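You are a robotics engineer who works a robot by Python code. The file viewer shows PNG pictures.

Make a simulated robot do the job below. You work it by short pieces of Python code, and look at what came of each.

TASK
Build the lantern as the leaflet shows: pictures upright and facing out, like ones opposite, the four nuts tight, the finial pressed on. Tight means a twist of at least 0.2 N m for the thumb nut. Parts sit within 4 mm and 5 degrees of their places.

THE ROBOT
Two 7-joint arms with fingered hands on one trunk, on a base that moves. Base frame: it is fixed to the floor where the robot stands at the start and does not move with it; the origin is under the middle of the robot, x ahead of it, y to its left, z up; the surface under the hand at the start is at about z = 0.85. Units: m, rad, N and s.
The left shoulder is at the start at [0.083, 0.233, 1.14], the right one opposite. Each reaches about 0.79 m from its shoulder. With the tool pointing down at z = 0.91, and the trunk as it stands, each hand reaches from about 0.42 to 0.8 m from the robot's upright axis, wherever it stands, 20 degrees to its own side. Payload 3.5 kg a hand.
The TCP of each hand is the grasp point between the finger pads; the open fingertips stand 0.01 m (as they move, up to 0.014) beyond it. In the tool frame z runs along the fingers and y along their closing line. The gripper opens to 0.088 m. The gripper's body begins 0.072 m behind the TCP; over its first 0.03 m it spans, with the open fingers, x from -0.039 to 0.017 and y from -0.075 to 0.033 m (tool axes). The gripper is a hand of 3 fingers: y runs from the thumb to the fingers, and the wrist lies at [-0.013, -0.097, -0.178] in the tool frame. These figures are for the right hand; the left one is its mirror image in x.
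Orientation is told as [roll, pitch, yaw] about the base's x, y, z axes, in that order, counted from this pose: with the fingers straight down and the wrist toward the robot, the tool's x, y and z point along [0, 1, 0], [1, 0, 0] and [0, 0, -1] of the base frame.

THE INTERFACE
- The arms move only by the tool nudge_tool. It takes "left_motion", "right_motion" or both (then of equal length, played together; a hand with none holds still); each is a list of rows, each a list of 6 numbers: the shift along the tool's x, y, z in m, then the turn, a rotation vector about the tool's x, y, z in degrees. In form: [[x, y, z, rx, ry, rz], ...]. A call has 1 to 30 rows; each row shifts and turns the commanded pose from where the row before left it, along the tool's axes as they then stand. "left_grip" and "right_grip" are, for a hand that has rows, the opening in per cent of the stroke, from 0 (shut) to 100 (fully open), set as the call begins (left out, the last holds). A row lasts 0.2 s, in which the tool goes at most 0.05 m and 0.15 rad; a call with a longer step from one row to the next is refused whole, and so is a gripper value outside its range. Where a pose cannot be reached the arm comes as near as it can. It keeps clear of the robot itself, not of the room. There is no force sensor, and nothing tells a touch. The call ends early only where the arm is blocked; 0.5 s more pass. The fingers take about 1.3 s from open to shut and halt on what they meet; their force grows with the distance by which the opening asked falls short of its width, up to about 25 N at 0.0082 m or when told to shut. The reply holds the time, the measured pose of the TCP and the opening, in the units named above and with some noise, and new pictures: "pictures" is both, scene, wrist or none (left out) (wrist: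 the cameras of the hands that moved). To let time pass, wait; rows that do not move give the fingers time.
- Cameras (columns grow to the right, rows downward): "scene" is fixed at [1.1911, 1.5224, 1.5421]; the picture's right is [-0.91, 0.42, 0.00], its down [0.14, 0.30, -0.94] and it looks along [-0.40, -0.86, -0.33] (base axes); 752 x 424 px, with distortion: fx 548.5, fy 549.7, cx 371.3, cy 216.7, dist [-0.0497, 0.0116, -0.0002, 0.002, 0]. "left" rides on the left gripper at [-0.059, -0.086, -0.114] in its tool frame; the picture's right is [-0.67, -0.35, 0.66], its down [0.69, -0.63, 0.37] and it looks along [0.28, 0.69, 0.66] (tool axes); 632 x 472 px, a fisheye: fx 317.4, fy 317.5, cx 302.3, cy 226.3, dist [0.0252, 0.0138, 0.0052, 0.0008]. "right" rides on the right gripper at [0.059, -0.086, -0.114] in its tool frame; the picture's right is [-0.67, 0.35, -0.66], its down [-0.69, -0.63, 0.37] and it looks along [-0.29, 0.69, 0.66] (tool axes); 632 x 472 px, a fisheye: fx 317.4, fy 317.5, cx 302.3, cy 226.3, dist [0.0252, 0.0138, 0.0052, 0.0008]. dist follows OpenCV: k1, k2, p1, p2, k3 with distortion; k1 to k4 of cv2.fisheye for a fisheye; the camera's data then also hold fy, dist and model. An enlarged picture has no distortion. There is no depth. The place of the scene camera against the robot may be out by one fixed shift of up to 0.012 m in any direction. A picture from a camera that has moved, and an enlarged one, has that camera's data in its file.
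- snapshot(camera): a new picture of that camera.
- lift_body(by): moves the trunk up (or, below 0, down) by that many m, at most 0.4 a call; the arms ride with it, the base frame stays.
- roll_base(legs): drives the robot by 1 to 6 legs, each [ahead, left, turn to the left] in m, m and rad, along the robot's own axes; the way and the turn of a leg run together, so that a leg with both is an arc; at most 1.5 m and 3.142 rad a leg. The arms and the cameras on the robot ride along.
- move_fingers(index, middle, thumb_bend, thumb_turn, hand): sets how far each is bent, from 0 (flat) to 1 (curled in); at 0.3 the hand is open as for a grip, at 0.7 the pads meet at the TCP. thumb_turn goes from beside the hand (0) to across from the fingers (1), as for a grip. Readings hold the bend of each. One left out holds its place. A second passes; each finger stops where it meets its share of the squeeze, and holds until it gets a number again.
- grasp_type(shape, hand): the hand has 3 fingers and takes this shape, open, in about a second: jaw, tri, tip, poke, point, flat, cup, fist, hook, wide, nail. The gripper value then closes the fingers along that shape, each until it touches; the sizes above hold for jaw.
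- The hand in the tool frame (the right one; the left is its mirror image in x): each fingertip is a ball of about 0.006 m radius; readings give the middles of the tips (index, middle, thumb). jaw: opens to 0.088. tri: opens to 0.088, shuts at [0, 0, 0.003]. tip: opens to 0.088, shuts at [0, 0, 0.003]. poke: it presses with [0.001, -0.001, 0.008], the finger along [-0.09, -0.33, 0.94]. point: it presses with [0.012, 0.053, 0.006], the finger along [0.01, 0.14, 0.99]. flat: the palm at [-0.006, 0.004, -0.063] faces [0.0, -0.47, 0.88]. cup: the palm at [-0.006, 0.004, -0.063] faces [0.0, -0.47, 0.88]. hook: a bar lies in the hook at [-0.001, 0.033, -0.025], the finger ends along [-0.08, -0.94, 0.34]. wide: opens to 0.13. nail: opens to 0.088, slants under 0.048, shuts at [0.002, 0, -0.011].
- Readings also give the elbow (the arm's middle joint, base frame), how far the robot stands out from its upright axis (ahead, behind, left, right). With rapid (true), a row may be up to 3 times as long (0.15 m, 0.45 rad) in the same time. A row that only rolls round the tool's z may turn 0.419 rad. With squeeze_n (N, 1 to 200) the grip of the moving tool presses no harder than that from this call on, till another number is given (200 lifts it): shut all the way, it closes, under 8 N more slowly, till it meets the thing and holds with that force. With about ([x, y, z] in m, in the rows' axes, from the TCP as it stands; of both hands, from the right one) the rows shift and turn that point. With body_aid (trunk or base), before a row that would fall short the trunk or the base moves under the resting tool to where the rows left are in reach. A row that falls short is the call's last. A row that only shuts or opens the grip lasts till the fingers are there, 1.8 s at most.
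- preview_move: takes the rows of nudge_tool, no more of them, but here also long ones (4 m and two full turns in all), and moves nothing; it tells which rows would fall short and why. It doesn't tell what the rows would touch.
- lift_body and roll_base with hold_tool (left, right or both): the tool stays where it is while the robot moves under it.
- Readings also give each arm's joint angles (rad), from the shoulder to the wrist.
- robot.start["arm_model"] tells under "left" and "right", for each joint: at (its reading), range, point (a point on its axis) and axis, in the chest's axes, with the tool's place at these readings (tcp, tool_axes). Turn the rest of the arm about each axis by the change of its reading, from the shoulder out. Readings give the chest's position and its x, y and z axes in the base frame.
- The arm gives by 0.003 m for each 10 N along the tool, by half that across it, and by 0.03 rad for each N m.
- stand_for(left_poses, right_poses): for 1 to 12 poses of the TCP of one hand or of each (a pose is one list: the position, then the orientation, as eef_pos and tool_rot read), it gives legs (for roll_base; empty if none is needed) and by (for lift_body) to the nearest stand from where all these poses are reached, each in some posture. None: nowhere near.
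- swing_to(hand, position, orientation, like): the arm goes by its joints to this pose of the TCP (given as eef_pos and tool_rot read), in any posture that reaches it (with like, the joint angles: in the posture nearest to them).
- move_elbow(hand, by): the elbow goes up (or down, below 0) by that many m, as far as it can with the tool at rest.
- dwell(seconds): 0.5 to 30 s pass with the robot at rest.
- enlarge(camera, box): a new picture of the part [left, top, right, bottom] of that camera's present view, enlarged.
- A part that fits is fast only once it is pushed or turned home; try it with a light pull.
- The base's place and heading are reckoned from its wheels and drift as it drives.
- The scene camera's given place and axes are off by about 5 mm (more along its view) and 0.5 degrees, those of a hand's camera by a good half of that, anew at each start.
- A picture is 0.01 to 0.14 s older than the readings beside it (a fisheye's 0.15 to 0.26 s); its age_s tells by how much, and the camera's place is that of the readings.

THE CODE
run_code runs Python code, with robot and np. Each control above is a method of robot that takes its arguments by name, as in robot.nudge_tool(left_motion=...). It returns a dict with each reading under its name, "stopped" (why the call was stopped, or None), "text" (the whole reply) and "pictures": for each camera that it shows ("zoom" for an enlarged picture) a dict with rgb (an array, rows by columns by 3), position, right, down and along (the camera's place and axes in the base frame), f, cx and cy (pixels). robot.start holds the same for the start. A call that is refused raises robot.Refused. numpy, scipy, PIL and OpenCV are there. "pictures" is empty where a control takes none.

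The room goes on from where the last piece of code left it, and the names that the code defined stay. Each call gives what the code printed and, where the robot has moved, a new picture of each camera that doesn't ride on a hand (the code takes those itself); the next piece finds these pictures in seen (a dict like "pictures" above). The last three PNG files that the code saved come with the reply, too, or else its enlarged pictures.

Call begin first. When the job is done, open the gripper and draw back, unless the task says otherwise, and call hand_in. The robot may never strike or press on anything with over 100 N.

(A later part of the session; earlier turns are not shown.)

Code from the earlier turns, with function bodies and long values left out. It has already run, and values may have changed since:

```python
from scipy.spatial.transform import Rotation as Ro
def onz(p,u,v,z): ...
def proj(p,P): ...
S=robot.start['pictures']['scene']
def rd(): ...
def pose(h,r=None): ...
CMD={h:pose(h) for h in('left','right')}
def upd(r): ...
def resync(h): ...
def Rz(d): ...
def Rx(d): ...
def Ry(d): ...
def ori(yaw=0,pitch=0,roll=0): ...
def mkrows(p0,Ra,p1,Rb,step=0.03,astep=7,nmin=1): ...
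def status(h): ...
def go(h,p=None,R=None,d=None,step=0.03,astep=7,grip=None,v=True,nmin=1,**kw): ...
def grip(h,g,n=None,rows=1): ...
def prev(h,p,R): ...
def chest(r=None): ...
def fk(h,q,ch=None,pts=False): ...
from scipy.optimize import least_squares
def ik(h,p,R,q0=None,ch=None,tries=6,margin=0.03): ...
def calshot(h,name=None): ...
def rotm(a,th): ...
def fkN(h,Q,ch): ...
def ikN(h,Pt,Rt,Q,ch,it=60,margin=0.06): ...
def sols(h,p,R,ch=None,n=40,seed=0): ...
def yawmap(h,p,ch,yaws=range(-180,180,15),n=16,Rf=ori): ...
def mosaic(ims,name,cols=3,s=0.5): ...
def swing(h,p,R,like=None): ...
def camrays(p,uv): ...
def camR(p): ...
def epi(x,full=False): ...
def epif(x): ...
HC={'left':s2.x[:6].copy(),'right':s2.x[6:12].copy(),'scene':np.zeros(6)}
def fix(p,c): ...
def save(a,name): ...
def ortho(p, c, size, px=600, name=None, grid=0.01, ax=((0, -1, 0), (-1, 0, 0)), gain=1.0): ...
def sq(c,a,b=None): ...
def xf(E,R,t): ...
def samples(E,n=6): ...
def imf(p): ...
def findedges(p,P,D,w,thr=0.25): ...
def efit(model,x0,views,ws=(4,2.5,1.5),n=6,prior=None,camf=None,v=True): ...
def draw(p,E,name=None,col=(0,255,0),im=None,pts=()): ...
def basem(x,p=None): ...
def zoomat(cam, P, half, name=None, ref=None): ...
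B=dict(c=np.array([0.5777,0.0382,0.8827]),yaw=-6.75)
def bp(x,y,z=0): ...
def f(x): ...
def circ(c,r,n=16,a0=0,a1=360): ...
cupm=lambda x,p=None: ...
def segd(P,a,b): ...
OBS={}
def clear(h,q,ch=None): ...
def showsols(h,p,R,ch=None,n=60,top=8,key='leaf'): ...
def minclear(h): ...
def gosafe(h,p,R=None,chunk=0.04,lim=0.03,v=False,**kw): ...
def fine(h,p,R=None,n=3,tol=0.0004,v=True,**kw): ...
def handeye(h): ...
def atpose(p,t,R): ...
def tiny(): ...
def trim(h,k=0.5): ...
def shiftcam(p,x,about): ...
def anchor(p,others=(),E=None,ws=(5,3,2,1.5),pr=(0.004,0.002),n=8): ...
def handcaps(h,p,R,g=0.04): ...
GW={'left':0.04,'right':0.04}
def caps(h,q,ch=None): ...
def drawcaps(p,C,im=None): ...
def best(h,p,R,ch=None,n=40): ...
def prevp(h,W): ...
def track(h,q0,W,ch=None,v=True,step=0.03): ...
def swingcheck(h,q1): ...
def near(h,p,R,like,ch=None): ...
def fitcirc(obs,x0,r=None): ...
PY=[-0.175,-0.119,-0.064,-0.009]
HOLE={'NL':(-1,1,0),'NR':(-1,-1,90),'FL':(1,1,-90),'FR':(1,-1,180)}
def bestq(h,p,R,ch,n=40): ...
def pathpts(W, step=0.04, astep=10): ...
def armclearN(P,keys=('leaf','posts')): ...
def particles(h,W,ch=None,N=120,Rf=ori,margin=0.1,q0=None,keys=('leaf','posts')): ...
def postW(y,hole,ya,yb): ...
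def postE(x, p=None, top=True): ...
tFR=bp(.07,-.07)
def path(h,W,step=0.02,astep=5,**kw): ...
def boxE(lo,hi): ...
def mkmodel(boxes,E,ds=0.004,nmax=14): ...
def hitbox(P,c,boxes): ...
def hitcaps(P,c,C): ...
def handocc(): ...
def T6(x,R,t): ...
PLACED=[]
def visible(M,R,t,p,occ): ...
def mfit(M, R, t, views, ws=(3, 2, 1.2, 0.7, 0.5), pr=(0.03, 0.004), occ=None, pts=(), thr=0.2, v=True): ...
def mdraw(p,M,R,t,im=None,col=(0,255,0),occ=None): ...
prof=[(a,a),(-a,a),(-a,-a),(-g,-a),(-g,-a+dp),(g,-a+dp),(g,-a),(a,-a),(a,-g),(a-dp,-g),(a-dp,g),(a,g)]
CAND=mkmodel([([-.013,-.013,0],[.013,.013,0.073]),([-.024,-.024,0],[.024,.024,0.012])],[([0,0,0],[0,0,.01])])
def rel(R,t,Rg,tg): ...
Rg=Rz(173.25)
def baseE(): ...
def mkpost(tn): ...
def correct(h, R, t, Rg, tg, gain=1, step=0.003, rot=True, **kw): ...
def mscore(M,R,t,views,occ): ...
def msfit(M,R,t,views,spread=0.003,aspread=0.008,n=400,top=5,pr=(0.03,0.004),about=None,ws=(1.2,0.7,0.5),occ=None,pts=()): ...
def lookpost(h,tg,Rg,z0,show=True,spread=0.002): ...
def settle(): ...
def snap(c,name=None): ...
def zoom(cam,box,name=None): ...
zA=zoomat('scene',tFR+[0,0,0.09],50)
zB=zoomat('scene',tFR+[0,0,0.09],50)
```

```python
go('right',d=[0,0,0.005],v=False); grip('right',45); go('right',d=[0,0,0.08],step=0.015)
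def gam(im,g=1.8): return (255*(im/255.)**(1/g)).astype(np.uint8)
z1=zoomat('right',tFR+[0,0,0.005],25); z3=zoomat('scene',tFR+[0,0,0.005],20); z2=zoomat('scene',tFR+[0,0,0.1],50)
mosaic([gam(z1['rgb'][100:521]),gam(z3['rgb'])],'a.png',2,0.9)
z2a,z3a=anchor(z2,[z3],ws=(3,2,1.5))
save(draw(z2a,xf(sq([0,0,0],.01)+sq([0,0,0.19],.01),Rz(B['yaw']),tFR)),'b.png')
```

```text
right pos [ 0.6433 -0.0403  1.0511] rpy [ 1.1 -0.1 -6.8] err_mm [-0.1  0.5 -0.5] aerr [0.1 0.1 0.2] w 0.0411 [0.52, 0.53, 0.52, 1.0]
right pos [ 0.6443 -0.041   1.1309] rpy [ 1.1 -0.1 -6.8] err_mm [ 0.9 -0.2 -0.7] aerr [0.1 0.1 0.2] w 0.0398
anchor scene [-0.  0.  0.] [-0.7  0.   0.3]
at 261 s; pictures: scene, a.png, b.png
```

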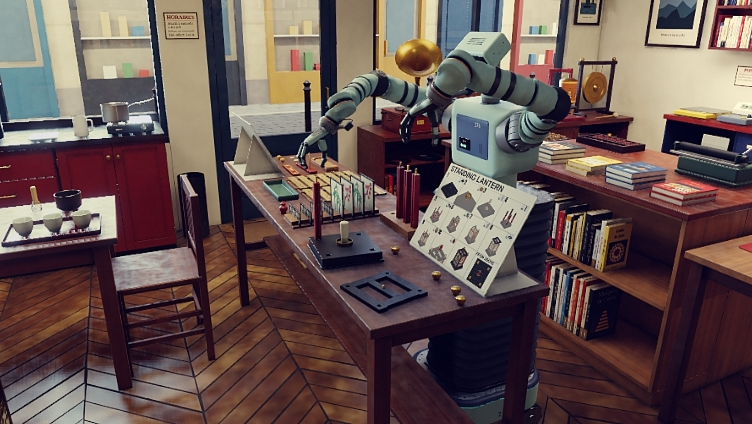

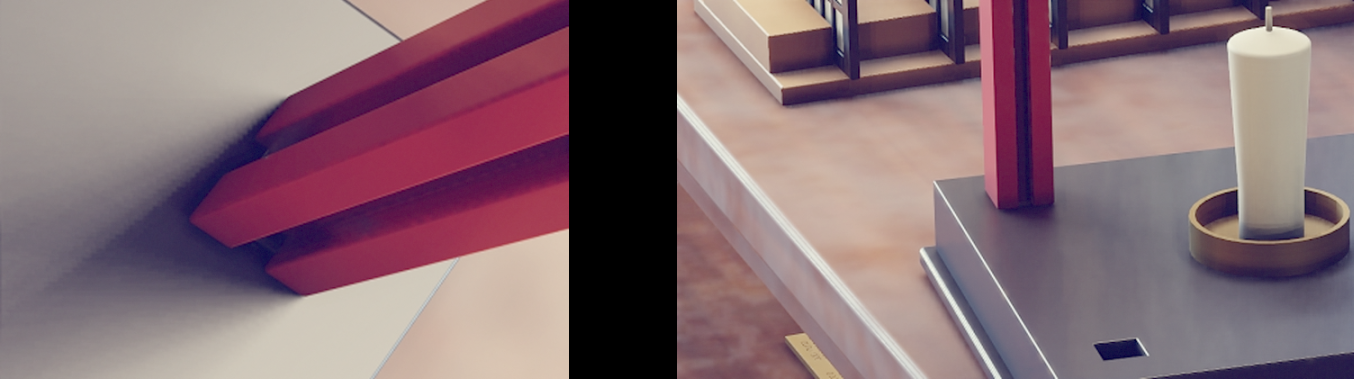

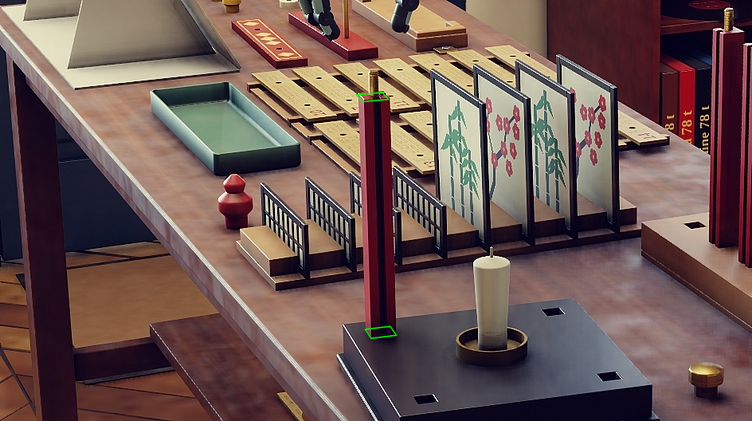

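```python
def mkpost(tn=0.0071,H=0.192):
    E=[]
    for i,(x,y) in enumerate(prof):
        x2,y2=prof[(i+1)%12]
        if i not in(4,5,9,10): E.append(([x,y,0],[x,y,H]))
        if i not in(3,4,5,8,9,10): E+=[([x,y,0],[x2,y2,0]),([x,y,H],[x2,y2,H])]
    E+=[e for e in boxE([-tn,-tn,-0.0205],[tn,tn,0]) if min(e[0][2],e[1][2])<0]
    return mkmodel([([-.01,-.01,0],[.01,.01,H]),([-tn,-tn,-0.022],[tn,tn,0]),([-.004,-.004,H],[.004,.004,H+0.018])],E,0.0025,20)
POST=mkpost(); PLACED.append((POST,Rz(173.25),tFR))
def postpts(c,z0=0.886): return [[c[0]+dx,c[1]+dy,z] for dx in(-.01,.01) for dy in(-.01,.01) for z in np.linspace(z0,z0+0.192,10)]+[[c[0],c[1],z0+0.21]]
OBS['lant']=np.array(postpts(tFR)); GW['right']=0.04
W=[([0.56,-0.10,1.16],ori(353.25)),([0.48,-0.13,1.16],ori(270)),([0.42,-0.15,1.16],ori(200)),([0.294,-0.119,1.14],ori(180)),([0.294,-0.119,1.11],ori(180))]
if prevp('right',W): path('right',W,step=0.03,astep=7)
def lookrack(h,y):
    t=np.array([0.294,y,0.880]); pr=snap(h); z1=zoomat(h,t+[0,0,0.17],70,None,pr); z2=zoomat('scene',t+[0,0,0.13],45)
    R,t=msfit(POST,Rz(-0.5),t,[z1,z2,pr],spread=0.0015,aspread=0.003,pr=(0.01,0.003)); top=t+R@[0,0,0.17]
    print('grasp pt',top,np.degrees(Ro.from_matrix(R).as_rotvec()).round(1)); mosaic([mdraw(z1,POST,R,t)[100:521],mdraw(z2,POST,R,t)[:,200:550]],'a.png',2,1); return top
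g2=lookrack('right',-0.119)
```

```text
14 rows: every row is in reach | right 
   [2.128, 0.873, -1.854, 1.651, -2.023, 1.264, -2.101] ('lant', ('f1', 0.091)) 0.0398
   [2.251, 0.625, -2.014, 1.501, -1.89, 2.135, -1.29] ('chest', ('upper', 0.077)) 0.0398
   [2.082, 0.794, -1.866, 1.438, -1.58, 2.41, -0.377] ('chest', ('upper', 0.096)) 0.0398
   [1.892, 1.009, -1.525, 1.997, -1.22, 1.911, 0.648] ('posts', ('thumb', 0.041)) 0.0398
   [1.836, 0.99, -1.55, 2.009, -1.251, 1.848, 0.665] ('posts', ('thumb', 0.019)) 0.0398
right pos [ 0.2945 -0.1195  1.1116] rpy [  -0.2   -0.2 -179.9] err_mm [ 0.5 -0.5  1.6] aerr [0.2 0.2 0.1] w 0.0398
  scores [(1.37, [0.6, -0.5, 0.7]), (1.37, [0.6, -0.5, 0.8]), (1.37, [0.6, -0.5, 0.8])]
grasp pt [ 0.2938 -0.1192  1.0507] [-0.1 -0.2 -0.5]
at 271 s; pictures: scene, a.png
```

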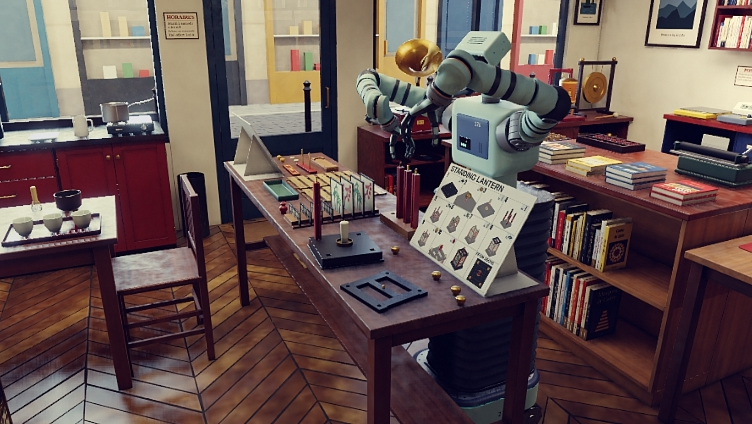

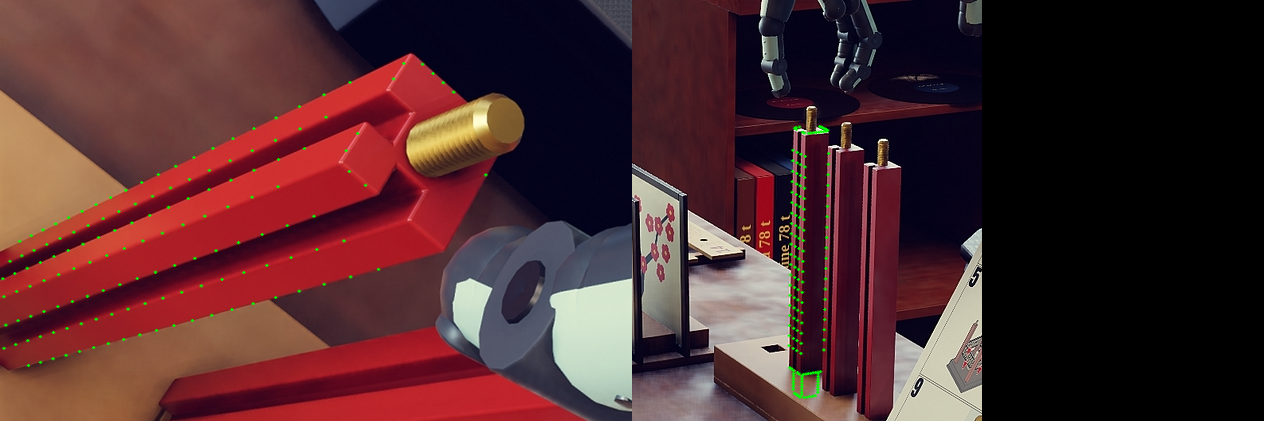

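```python
def pickpost(h,g,n=12):
    go(h,[g[0],g[1],1.05],step=0.015); grip(h,0,n=n); print(rd()[h+'_fingertips'])
    go(h,d=[0,0,0.045],step=0.005); GW[h]=0.02; print(rd()[h+'_fingertips'])
def setposts(idx):
    OBS['posts']=np.array(sum([postpts([0.294,PY[i]],0.88) for i in idx],[])) if idx else np.array([[0,0,-5.]]*3)
pickpost('right',g2); setposts([2,3])
tNR=bp(-.07,-.07)
W=[([0.35,-0.119,1.12],ori(180)),([0.43,-0.09,1.12],ori(220)),([0.48,-0.05,1.11],ori(263.25)),([tNR[0],tNR[1],1.09],ori(263.25))]
if prevp('right',W+[([tNR[0],tNR[1],1.05],ori(263.25))]):
    path('right',W); Rg=Rz(83.25); Rp,tp=lookpost('right',tNR,Rg,0.035,spread=0.003)
```

```text
right pos [ 0.2943 -0.1197  1.0502] rpy [  -0.2   -0.2 -179.9] err_mm [ 0.5 -0.5  0.2] aerr [0.2 0.2 0.1] w 0.0398
right pos [ 0.2942 -0.1197  1.0501] rpy [  -0.3   -0.2 -179.9] err_mm [ 0.4 -0.5  0.1] aerr [0.3 0.2 0.1] w 0.0123 [0.66, 0.66, 0.64, 1.0]
[[0.0075, 0.0115, 0.0021], [-0.0074, 0.011, 0.0031], [0.0002, -0.0119, 0.002]]
right pos [ 0.2938 -0.1196  1.0949] rpy [  -0.3   -0.1 -179.9] err_mm [-0.  -0.4 -0.1] aerr [0.3 0.1 0.1] w 0.0121
[[0.0075, 0.0115, 0.0021], [-0.007, 0.0098, 0.0028], [-0.0002, -0.0133, 0.0029]]
8 rows: every row is in reach | right 
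   [1.892, 0.923, -1.623, 1.768, -1.306, 1.998, 0.447] ('posts', ('f2', 0.053)) 0.0121
   [2.087, 0.55, -1.901, 1.347, -1.632, 2.353, -0.595] ('chest', ('upper', 0.075)) 0.0121
   [2.171, 0.349, -1.993, 1.244, -1.806, 2.182, -1.183] ('chest', ('upper', 0.055)) 0.0117
   [2.119, 0.204, -2.03, 1.021, -1.805, 2.206, -1.271] ('chest', ('upper', 0.045)) 0.0117
right pos [ 0.4988 -0.0226  1.0912] rpy [ -0.1   0.  -96.8] err_mm [-1.2  0.5  1.2] aerr [ 0.   0.1 -0. ] w 0.0117
anchor right [-0.08 -0.    0.02] [ 0.2 -1.7 -1.1]
anchor scene [-0.  0.  0.] [-0.6  0.   0.3]
  scores [(1.45, [-1.8, 4.0, 1.2]), (1.45, [-1.7, 4.1, 1.4]), (1.45, [-1.7, 4.1, 1.4])]
  offset mm [-1.8  4.  36.2] rot deg [ 1.73 -0.51 -0.09]
  tip [-1.6  4.7 13.2]
at 283 s; pictures: scene, a.png
```

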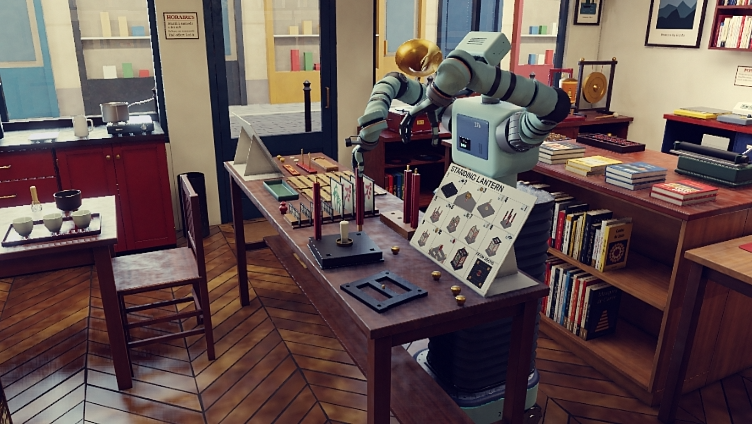

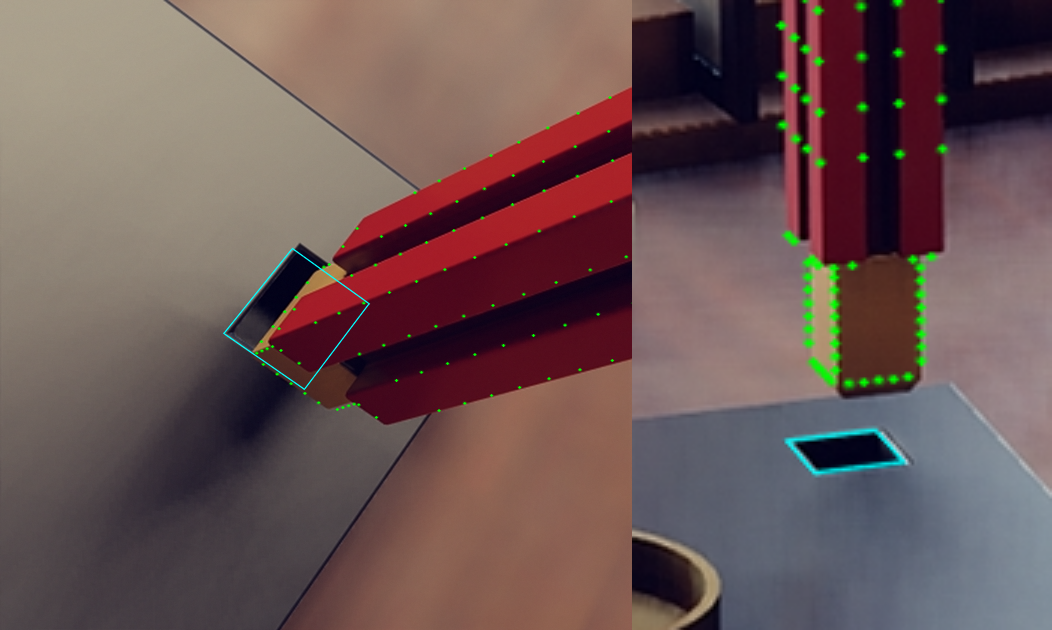

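```python
def alignpost(h,tg,Rg,R,t,zh=0.027):
    correct(h,R,t,Rg,tg+[0,0,zh],v=False)
    for i in range(4):
        R,t=lookpost(h,tg,Rg,zh); tip=t+R@[0,0,-0.023]-tg; ang=np.degrees(Ro.from_matrix(R@Rg.T).magnitude())
        if np.linalg.norm(tip[:2])<0.0007 and ang<1: return True,R,t
        if ang>0.9: correct(h,R,t,Rg,tg+[0,0,zh],v=False)
        else: go(h,d=[-tip[0],-tip[1],0],nmin=2,v=False)
    return False,R,t
ok,Rp,tp=alignpost('right',tNR,Rg,Rp,tp)
if ok:
    go('right',d=[0,0,-0.011],step=0.0015); Rp,tp=lookpost('right',tNR,Rg,0.016)
```

```text
anchor right [-0.04 -0.19 -0.21] [-0.8 -1.1 -1.9]
anchor scene [-0.  0.  0.] [-0.6  0.1  0.3]
  scores [(1.46, [2.0, 0.7, -0.6]), (1.46, [2.0, 0.6, -0.8]), (1.46, [2.0, 0.7, -0.7])]
  offset mm [ 2.   0.7 26.4] rot deg [-0.23  0.03 -1.12]
  tip [2.  0.6 3.4]
anchor right [-0.04 -0.22  0.03] [ 1.  -1.2 -1.7]
anchor scene [-0.  0.  0.] [-0.6  0.1  0.3]
  scores [(1.45, [0.2, -0.5, -0.5]), (1.45, [0.2, -0.5, -0.6]), (1.45, [0.2, -0.5, -0.7])]
  offset mm [ 0.2 -0.5 26.5] rot deg [ 0.34 -0.28  0.35]
  tip [ 0.3 -0.4  3.5]
right pos [ 0.5009 -0.0235  1.0765] rpy [ -0.2  -1.5 -95.6] err_mm [-0.2 -0.2  6.1] aerr [ 0.1 -0.1 -0. ] w 0.0132
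anchor right [-0.   -0.14 -0.06] [-0.1 -0.3 -0.7]
anchor scene [-0.  0.  0.] [-0.6 -0.1  0.3]
  scores [(1.43, [0.3, -1.6, 3.8]), (1.43, [0.3, -1.6, 3.8]), (1.43, [0.3, -1.6, 3.8])]
  offset mm [ 0.3 -1.6 19.8] rot deg [-0.5   0.05  0.49]
  tip [ 0.3 -1.8 -3.2]
at 288 s; pictures: scene, a.png
```

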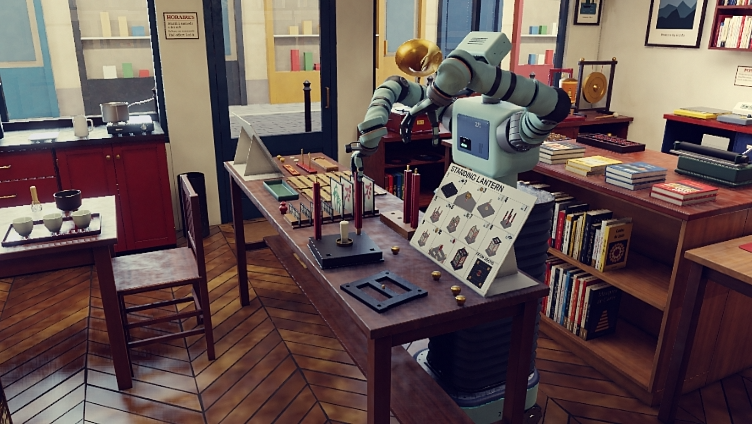

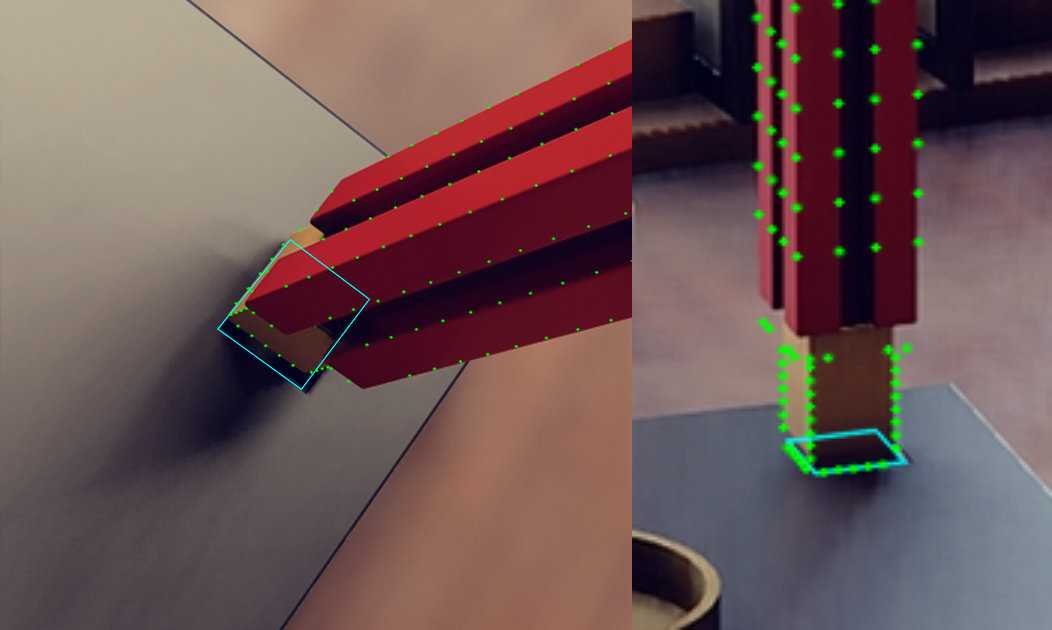

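```python
go('right',d=[0,0,0.0095],step=0.003)
Rp,tp=lookpost('right',tNR,Rg,0.025)
```

```text
right pos [ 0.5028 -0.0243  1.0786] rpy [ -0.4  -1.8 -95.5] err_mm [ 1.7 -1.  -1.3] aerr [-0.2  0.1  0.1] w 0.0131
anchor right [-0.04 -0.15 -0.12] [-0.3 -0.9 -1.7]
anchor scene [-0.  0.  0.] [-0.6  0.1  0.4]
  scores [(1.46, [-2.6, 0.1, 0.2]), (1.46, [-2.6, 0.0, 0.0]), (1.46, [-2.6, 0.1, 0.3])]
  offset mm [-2.6  0.1 25.2] rot deg [-0.47  1.1   0.88]
  tip [-3.  -0.1  2.2]
at 290 s; pictures: scene, a.png
```

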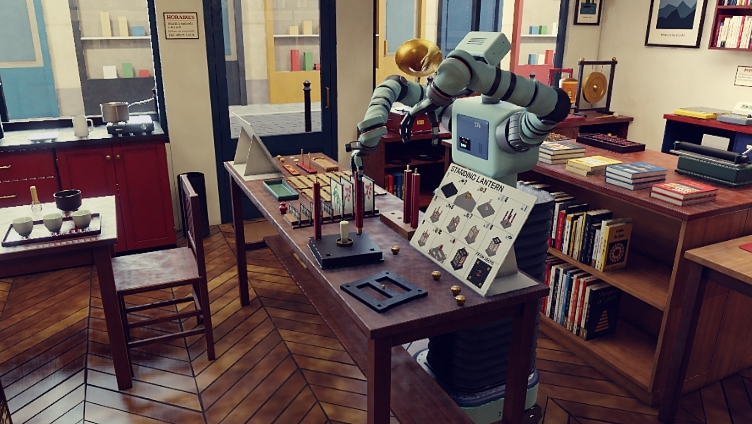

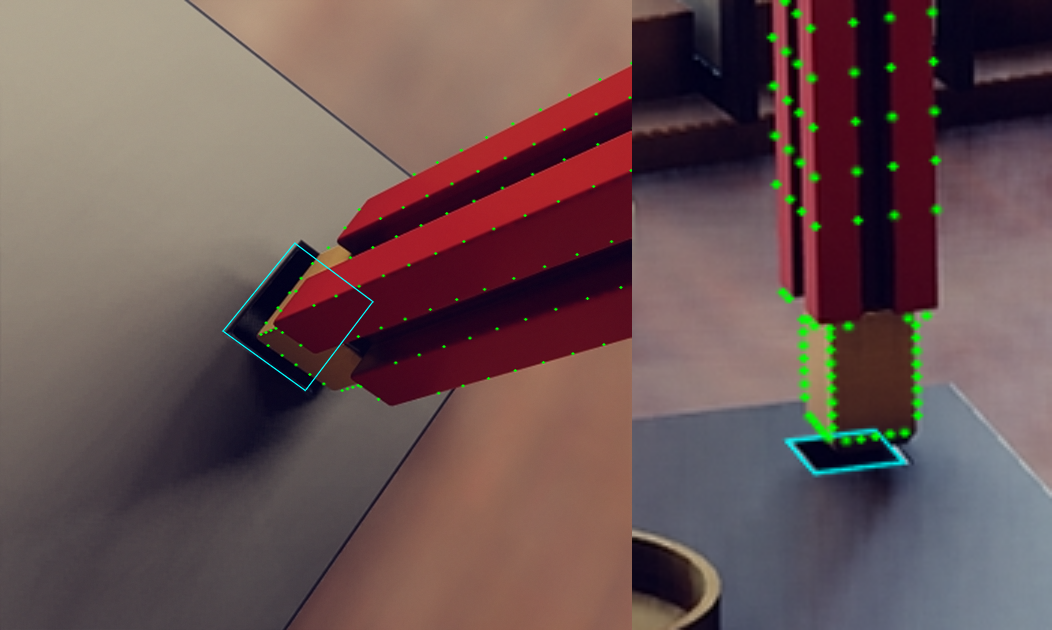

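```python
def creeppost(h,tg,Rg,R,t,n=10):
    for i in range(n):
        tip=t+R@[0,0,-0.023]-tg; z=t[2]-tg[2]; e=np.linalg.norm(tip[:2])
        if z<0.0205: return True,R,t
        dz=-0.0015 if e<0.0007 else (0 if z>0.0243 else 0.0012)
        if e<0.0007 and z>0.026: dz=0.0245-z
        d=np.array([-tip[0],-tip[1],dz])
        if e<0.0007 or z<0.022: d[:2]*=0.5
        if z<0.022: d[2]=dz=-0.002
        go(h,d=d,nmin=2,v=False); print('step',(d*1000).round(1),'err',((pose(h)[0]-CMD[h][0])*1000).round(1))
        R,t=lookpost(h,tg,Rg,z+dz,spread=0.0012)
    return False,R,t
_anchor=anchor
import io,contextlib
def anchor(*a,**k):
    with contextlib.redirect_stdout(io.StringIO()): return _anchor(*a,**k)
_msfit=msfit
def msfit(*a,**k):
    with contextlib.redirect_stdout(io.StringIO()): return _msfit(*a,**k)
ok,Rp,tp=creeppost('right',tNR,Rg,Rp,tp); print(ok)
```

```text
step [3.  0.1 0. ] err [0.2 0.6 1.4]
  offset mm [-0.2  0.4 26. ] rot deg [-0.05  0.85  0.95]
  tip [-0.5  0.4  3. ]
step [ 0.3 -0.2 -1.5] err [-0.2 -1.3  0.8]
  offset mm [ 0.1 -0.5 23.9] rot deg [0.86 0.4  1.45]
  tip [-0.1 -0.1  0.9]
step [ 0.   0.1 -1.5] err [-0.3 -1.2  1.8]
  offset mm [ 1.  -0.2 24.1] rot deg [-0.62  1.05 -0.05]
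  tip [ 0.6 -0.5  1.1]
step [-0.6  0.5  1.2] err [-0.2  0.2  0.1]
  offset mm [ 2.   0.2 23.9] rot deg [-0.96  0.64 -1.17]
  tip [ 1.7 -0.2  0.9]
step [-1.7  0.2  1.2] err [ 1.2 -0.6  0.8]
  offset mm [-1.7 -0.  24.4] rot deg [-0.38  0.62  0.66]
  tip [-1.9 -0.2  1.4]
step [1.9 0.2 0. ] err [-0.  -1.2 -0. ]
  offset mm [ 0.1 -1.  24.1] rot deg [ 0.88 -0.01  1.55]
  tip [ 0.1 -0.6  1.1]
step [-0.   0.3 -1.5] err [-0.9 -1.2 -0. ]
  offset mm [ 0.1 -0.7 22.6] rot deg [0.76 0.04 1.58]
  tip [ 0.1 -0.4 -0.4]
step [-0.   0.2 -1.5] err [-0.1 -0.8  0.7]
  offset mm [ 0.4 -0.1 22. ] rot deg [0.62 0.2  1.34]
  tip [ 0.3  0.1 -1. ]
step [-0.2 -0.1 -1.5] err [ 0.1 -1.   0.2]
  offset mm [-0.7 -0.9 19.7] rot deg [0.72 0.28 1.64]
  tip [-0.8 -0.6 -3.3]
True
at 300 s; pictures: scene, a.png
```

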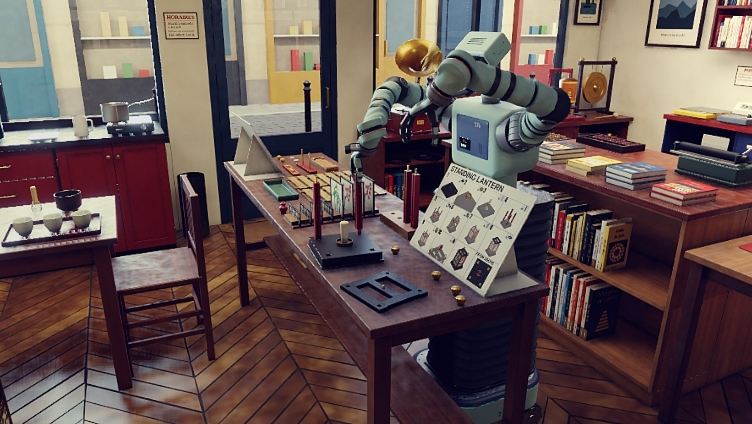

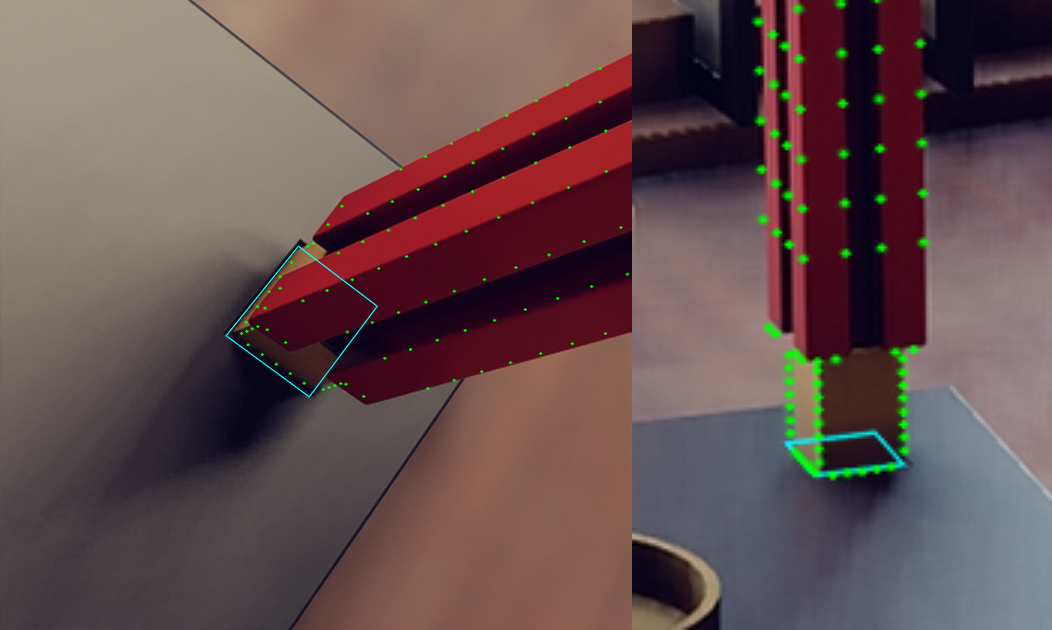

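```python
def seatpost(h,tg,Rg,z):
    go(h,d=[0,0,-(z-0.003)],step=0.0015); e=pose(h)[0][2]-CMD[h][0][2]
    if e>0.005: print('stuck?'); return False
    go(h,d=[0,0,-0.007],step=0.0015); R,t=lookpost(h,tg,Rg,0.0)
    if t[2]-tg[2]>0.0015: print('not home'); return False
    go(h,d=[0,0,0.004],v=False); grip(h,45); GW[h]=0.04; go(h,d=[0,0,0.08],step=0.015)
    PLACED.append((POST,Rg,tg)); OBS['lant']=np.r_[OBS['lant'],postpts(tg)]; return True
print(seatpost('right',tNR,Rg,0.0197))
```

```text
right pos [ 0.5022 -0.0224  1.0585] rpy [ -0.4  -1.8 -95.5] err_mm [-1.6 -0.3  0.4] aerr [-0.2  0.1  0.1] w 0.0128
right pos [ 0.5033 -0.0229  1.0549] rpy [ -0.3  -1.7 -95.5] err_mm [-0.5 -0.8  3.8] aerr [-0.1  0.   0. ] w 0.0136
  offset mm [-1.5 -1.4 -1.8] rot deg [-0.63  1.12 -0.36]
  tip [ -1.9  -1.6 -24.8]
right pos [ 0.5034 -0.0222  1.0564] rpy [ -0.3  -1.7 -95.3] err_mm [-0.4 -0.1  1.3] aerr [-0.1  0.   0.2] w 0.0456 [0.52, 0.52, 0.48, 0.99]
right pos [ 0.5041 -0.0232  1.1347] rpy [ -0.3  -1.5 -95.5] err_mm [ 0.3 -1.1 -0.4] aerr [-0.  -0.   0.1] w 0.0399
True
at 309 s; pictures: scene, a.png
```

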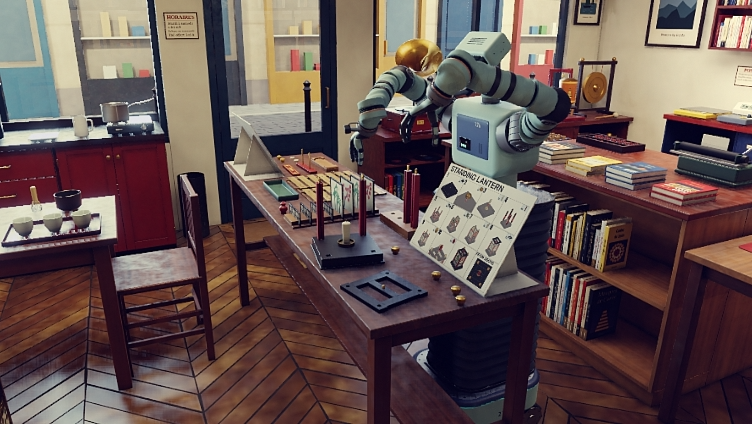

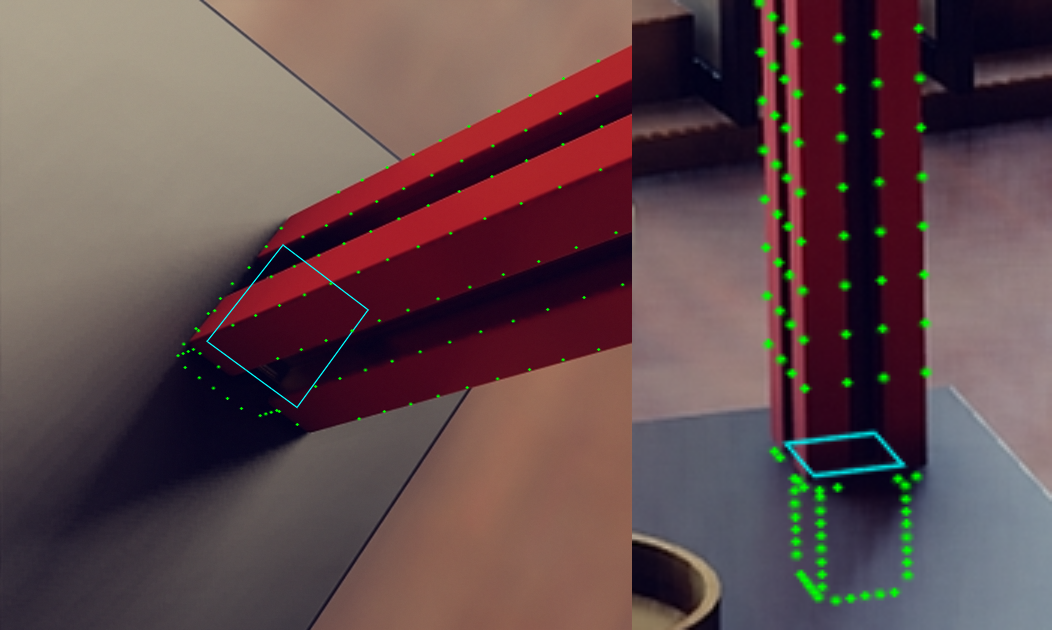

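```python
pr=snap('right'); z2=zoomat('scene',B['c']+[0,0,0.09],50); pl=snap('left')
save(draw(z2,baseE()),'a.png'); mosaic([draw(pr,baseE()),draw(pl,baseE())],'b.png',2,1)
```

```text
at 309 s; pictures: scene, a.png, b.png
```

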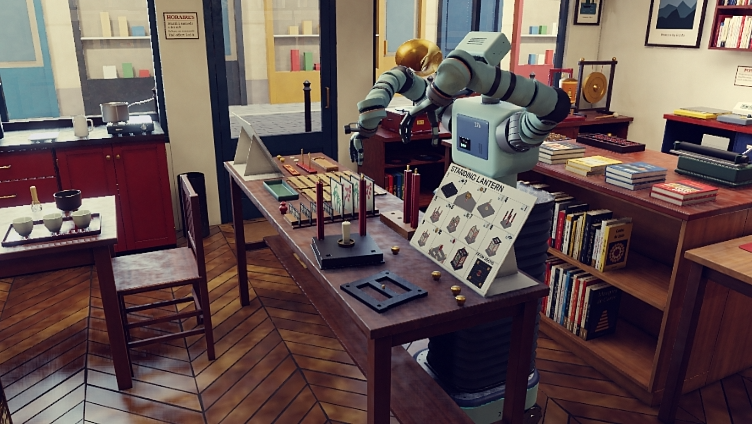

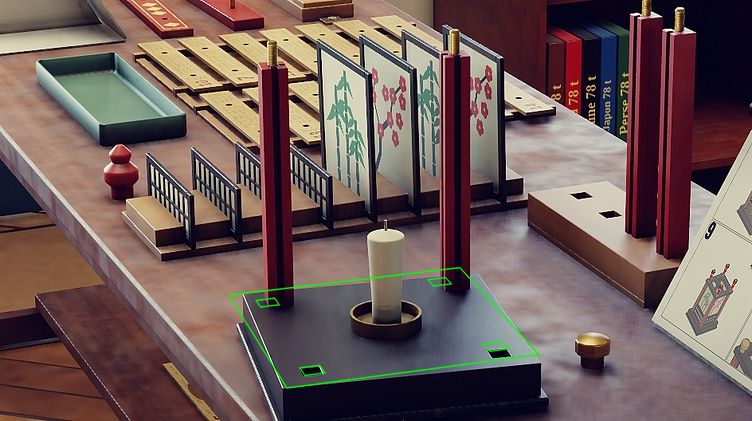

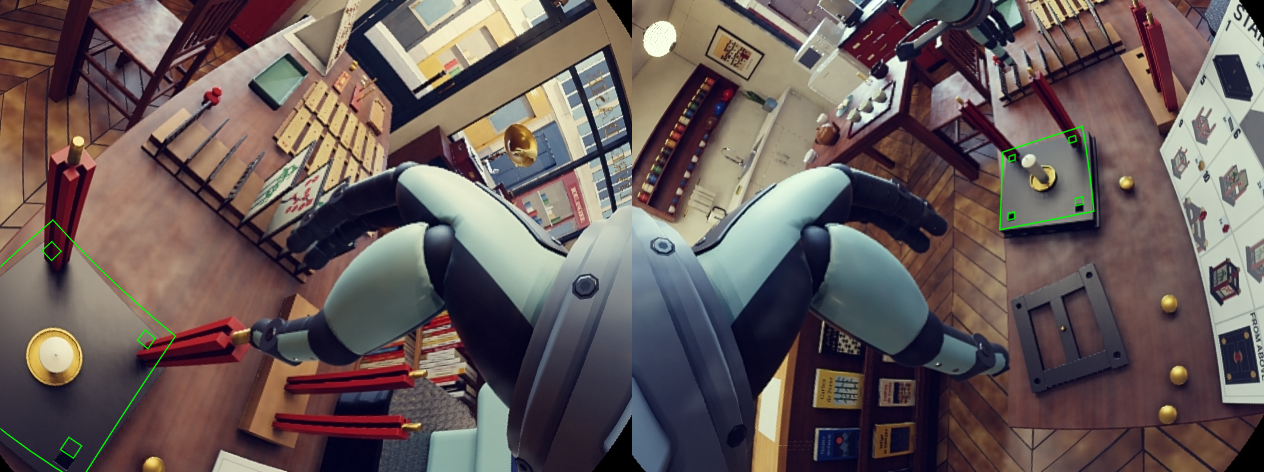

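```python
HC['scene'][3:]+=camR(S).T@np.array([-0.0003,0.0004,0.0003])
def mkbase(holes):
    E=sq([0,0,0],0.095)+[([i*.095,j*.095,0],[i*.095,j*.095,-0.025]) for i in(1,-1) for j in(1,-1)]
    for k in holes: E+=sq([HOLE[k][0]*.07,HOLE[k][1]*.07,0],0.0075)
    return mkmodel([([-.095,-.095,-0.035],[.095,.095,0])],E,0.003,30)
OPEN=['NL','FL']; BASE=mkbase(OPEN)
PARTS=[(CAND,0,[0,0,0]),(POST,180,[.07,-.07,0]),(POST,90,[-.07,-.07,0])]
def rebuild():
    PLACED[:]=[(m,Rz(B['yaw']+y),bp(*t)) for m,y,t in PARTS]
    OBS['lant']=np.array(sum([postpts(bp(*t)) for m,y,t in PARTS if m is POST],[]))
def refitB(views=None,spread=0.001,asp=0.003,v=True):
    views=views or [zoomat('scene',B['c']+[0,0,0.02],36)]
    R,t=Rz(B['yaw']),B['c'].copy()
    if spread>0.002:
        best=None; occ=handocc(); rng=np.random.default_rng(0)
        for k in range(25):
            r,tt=mfit(BASE,Rz(B['yaw']+np.degrees(rng.normal()*asp)),t+np.r_[rng.normal(0,spread,2),0],views,ws=(5,3,2,1),pr=(1e-5,1e-5,0.1,0.02,0.02,1e-5),v=False,occ=occ); s=mscore(BASE,r,tt,views,occ)
            if best is None or s>best[0]: best=(s,r,tt)
        R,t=best[1:]
    R,t=mfit(BASE,R,t,views,ws=(2.5,1.5,1,0.7),pr=(1e-5,1e-5,0.03,0.005,0.005,1e-5),v=False)
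    yaw=np.degrees(np.arctan2(R[1,0],R[0,0])); d=t-B['c']
    if v or np.linalg.norm(d)>0.0007: print('base moved',(d*1000).round(1),round(yaw-B['yaw'],2),'->',t,round(yaw,2))
    B['c'][:2]=t[:2]; B['yaw']=yaw; rebuild(); return views
def anchor(p,others=(),v=False,pr=(0.004,0.002),**k):
    if p['cam']=='scene': return [p,*others]
    R,t=Rz(B['yaw']),B['c']; occ=handocc(); x=np.zeros(6); ab=np.array(p['position']); prior=np.array([pr[0]]*3+[pr[1]]*3); vs=[p,*others]
    for w in(4,2.5,1.5,1):
        Ms=[]
        for q in vs:
            imf(q); qq=shiftcam(q,x,ab); vis=visible(BASE,R,t,qq,occ); P=BASE['P'][vis]@R.T+t
            if len(P)<3: continue
            sc=q['f']/np.median(np.linalg.norm(P-ab,axis=1))*1e-3
            u,nn,ok=findedges(qq,P,BASE['D'][vis]@R.T,max(1.5,w*sc),0.25)
            if ok.sum(): Ms.append((q,P[ok],u[ok],nn[ok],min(1,3/sc)))
        f=lambda x:np.concatenate([((proj(shiftcam(q,x,ab),P)-u)*nn).sum(1)*k for q,P,u,nn,k in Ms]+[x/prior])
        x=least_squares(f,x,loss='cauchy',f_scale=0.6,x_scale=prior,max_nfev=20).x
    if v: print('anchor',p['cam'],np.degrees(x[:3]).round(2),(x[3:]*1000).round(1))
    return [shiftcam(q,x,ab) for q in vs]
c=[onz(z2,u,v,B['c'][2]) for u,v in((311,371),(499,354))]; d=c[0]-c[1]; B['yaw']=np.degrees(np.arctan2(d[1],d[0])); B['c'][:2]=((c[0]+c[1])/2-Rz(B['yaw'])@[0,0.07,0])[:2]; print(B); rebuild()
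vs=refitB(spread=0.003,asp=0.02); refitB(vs+[pr,pl]); refitB(vs)
pra,=anchor(pr,v=True)
mosaic([mdraw(vs[0],BASE,Rz(B['yaw']),B['c']),mdraw(pra,BASE,Rz(B['yaw']),B['c'])],'a.png',2,0.9)
for m,R,t in PLACED[1:]:
    r,tt=msfit(POST,R,t,[z2,pra],spread=0.001); rel(r,tt,R,t)
```

```text
{'c': array([0.5737, 0.0477, 0.8857]), 'yaw': np.float64(-12.370586807509401)}
base moved [ 0.4 -1.6 -0. ] 1.22 -> [0.5741 0.0461 0.8857] -11.15
base moved [-0.   0.5  0. ] 0.0 -> [0.5741 0.0466 0.8857] -11.14
base moved [ 0.  -0.5 -0. ] -0.01 -> [0.5741 0.0461 0.8857] -11.15
anchor right [-0.05  0.02 -0.11] [ 1.9 -0.7  0.6]
  offset mm [ 1.  -0.7 -0.3] rot deg [-0.06 -0.12  0.73]
  offset mm [ 0.3 -0.7 -2.1] rot deg [ 0.05 -0.22 -1.6 ]
at 309 s; pictures: a.png
```

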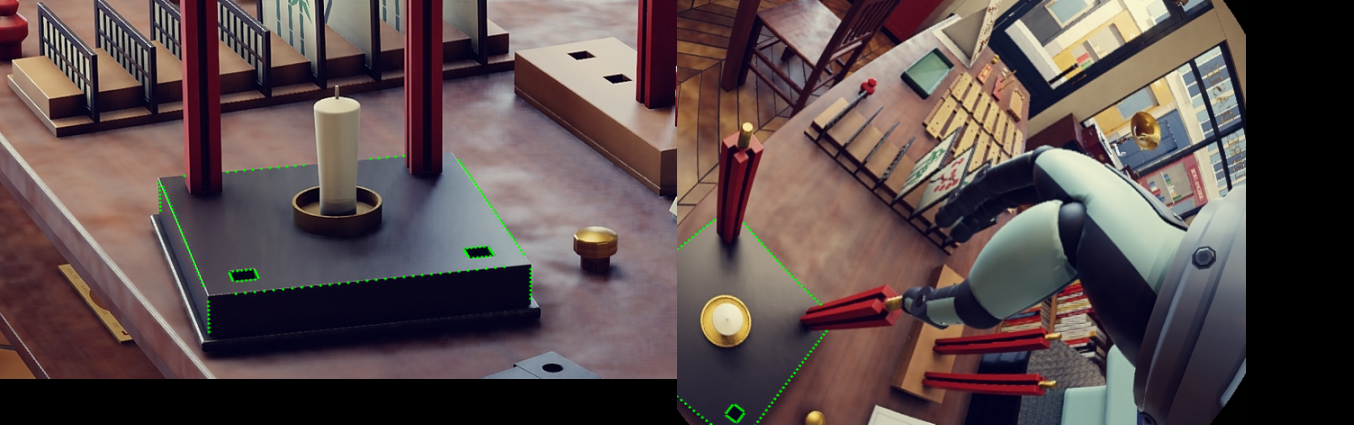

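```python
W=[([0.48,-0.12,1.2],ori(230)),([0.42,-0.3,1.2],ori(150))]
if prevp('right',W): path('right',W,step=0.03,astep=7)
upd(robot.grasp_type(shape='tri',hand='left')); grip('left',38,n=6); GW['left']=0.035
tNL=bp(-.07,.07); yb=B['yaw']-90
WL=[([0.40,0.12,1.2],ori(-90)),([0.294,-0.009,1.14],ori(-90)),([0.294,-0.009,1.05],ori(-90)),([0.294,-0.009,1.10],ori(-90)),([0.36,-0.009,1.12],ori(-90)),([0.45,0.06,1.12],ori(yb)),(tNL+[0,0,0.21],ori(yb)),(tNL+[0,0,0.165],ori(yb))]
print(rd()['left_joint angles']); prevp('left',WL); track('left',rd()['left_joint angles'],WL); tiny()
```

```text
6 rows: every row is in reach | right 
   [2.288, 0.475, -2.194, 1.084, -1.721, 2.566, -1.258] ('chest', ('upper', 0.063)) 0.0399
   [2.126, 1.251, -2.025, 1.398, -1.374, 2.353, 0.079] ('chest', ('upper', 0.127)) 0.0399
right pos [ 0.4185 -0.3004  1.2019] rpy [ -0.1   0.1 150.1] err_mm [-1.5 -0.4  1.9] aerr [-0.  -0.1  0.1] w 0.0399
left pos [0.5021 0.3601 1.2717] rpy [  0.   -0.2 -60. ] err_mm [2.1 0.1 1.7] aerr [-0.2 -0.1 -0. ] w 0.0333 [0.55, 0.55, 0.55, 1.0]
[1.854, 1.491, -1.445, 1.272, 2.857, -1.7, -0.295]
16 rows: every row is in reach | left 
    [ 1.79  1.29 -1.33  1.91  2.68 -1.29 -0.27] elb [0.24 0.45 1.35] err 0.0 lim 0.03 (0.134, 'leaf', 'upper')
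    [ 1.94  1.   -1.46  2.26  2.12 -0.82  0.27] elb [0.29 0.37 1.37] err 0.0 lim 0.03 (0.045, 'posts', 'thumb')
    [ 1.79  0.91 -1.62  2.29  1.68 -0.68  0.41] elb [0.31 0.36 1.33] err 0.0 lim 0.03 (0.004, 'posts', 'palm')
    [ 1.89  0.96 -1.55  2.29  1.93 -0.73  0.32] elb [0.3  0.37 1.36] err 0.0 lim 0.03 (0.004, 'posts', 'palm')
    [ 1.84  0.95 -1.48  2.04  2.21 -0.87  0.03] elb [0.3  0.37 1.34] err 0.0 lim 0.03 (0.004, 'posts', 'palm')
    [ 1.66  0.97 -1.36  1.65  2.6  -1.28 -0.51] elb [0.31 0.38 1.3 ] err 0.0 lim 0.03 (0.004, 'posts', 'palm')
    [ 1.57  0.94 -1.35  1.32  2.73 -1.5  -0.73] elb [0.31 0.38 1.28] err 0.0 lim 0.03 (0.004, 'posts', 'palm')
    [ 1.49  0.92 -1.36  1.32  2.66 -1.42 -0.8 ] elb [0.31 0.39 1.25] err 0.0 lim 0.03 (0.004, 'posts', 'palm')
at 317 s; pictures: scene, t.png
```

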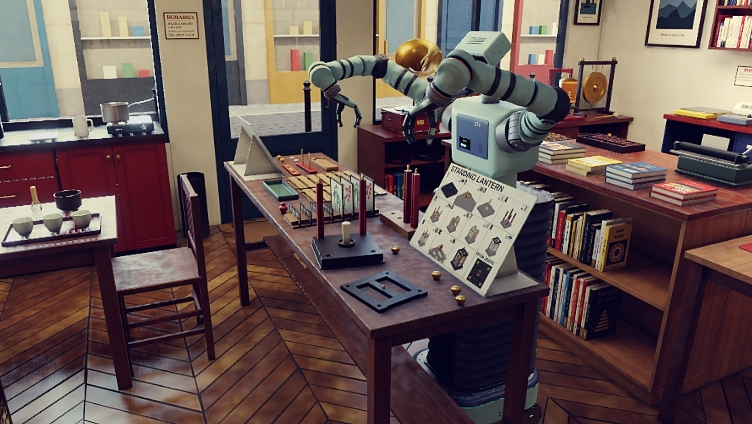

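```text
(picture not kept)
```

```python
path('left',WL[:2]+[([0.294,-0.009,1.11],ori(-90))],step=0.03,astep=7)
g4=lookrack('left',-0.009)
```

```text
[1.819, 1.306, -1.368, 1.927, 2.683, -1.26, -0.297] ('leaf', ('upper', 0.138)) 0.0338
   [1.963, 1.012, -1.501, 2.278, 2.105, -0.784, 0.258] ('posts', ('f1', 0.045)) 0.0338
   [1.932, 0.979, -1.573, 2.3, 1.955, -0.707, 0.3] ('posts', ('thumb', 0.02)) 0.0338
left pos [ 0.2921 -0.0094  1.1102] rpy [ -0.1  -0.2 -90. ] err_mm [-1.9 -0.4  0.2] aerr [-0.2  0.1 -0. ] w 0.0338
grasp pt [ 0.296  -0.0078  1.0519] [-0.1  0.2  0.1]
at 323 s; pictures: scene, a.png
```

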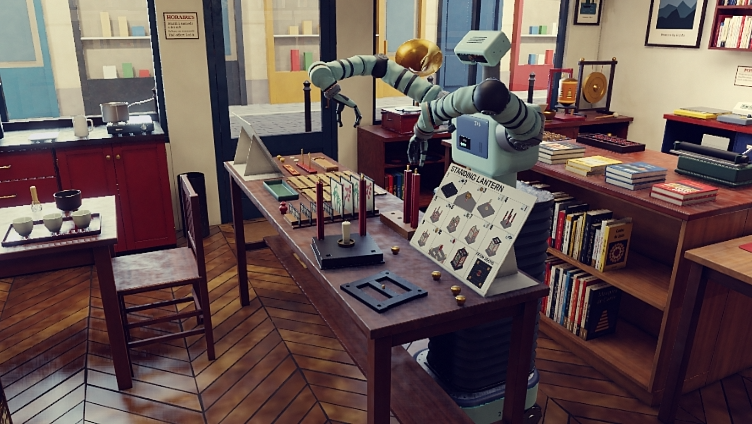

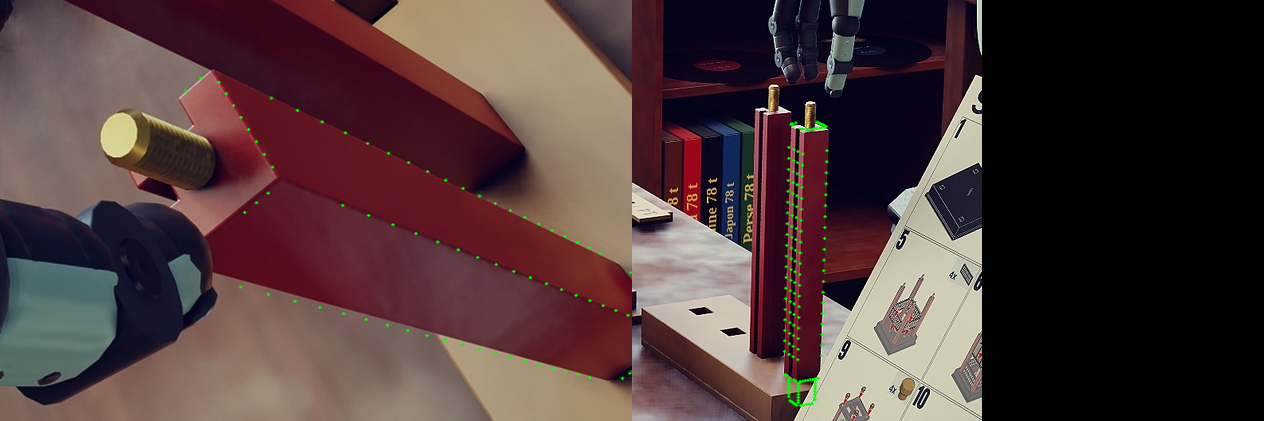

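```python
go('left',[0.2965,-0.0078,1.056],step=0.012)
z0=zoomat('scene',[0.294,-0.02,1.07],30); zl0=zoom('left',[220,180,420,380])
grip('left',0,n=8); print(rd()['left_fingertips'])
z1=zoomat('scene',[0.294,-0.02,1.07],30); zl1=zoom('left',[220,180,420,380])
mosaic([z0['rgb'][60:360,250:500],z1['rgb'][60:360,250:500]],'a.png',2,2); mosaic([zl0['rgb'],zl1['rgb']],'b.png',2,0.7)
```

```text
left pos [ 0.2946 -0.0079  1.0557] rpy [ -0.1  -0.2 -89.9] err_mm [-1.9 -0.1 -0.3] aerr [-0.2  0.1  0.1] w 0.0338
left pos [ 0.2945 -0.008   1.056 ] rpy [  0.1  -0.2 -90. ] err_mm [-2.  -0.2  0. ] aerr [-0.2 -0.1 -0. ] w 0.0172 [0.64, 0.64, 0.62, 1.0]
[[-0.0069, 0.0132, 0.0027], [0.0081, 0.0133, 0.0031], [-0.0006, -0.0149, 0.002]]
at 327 s; pictures: scene, a.png, b.png
```

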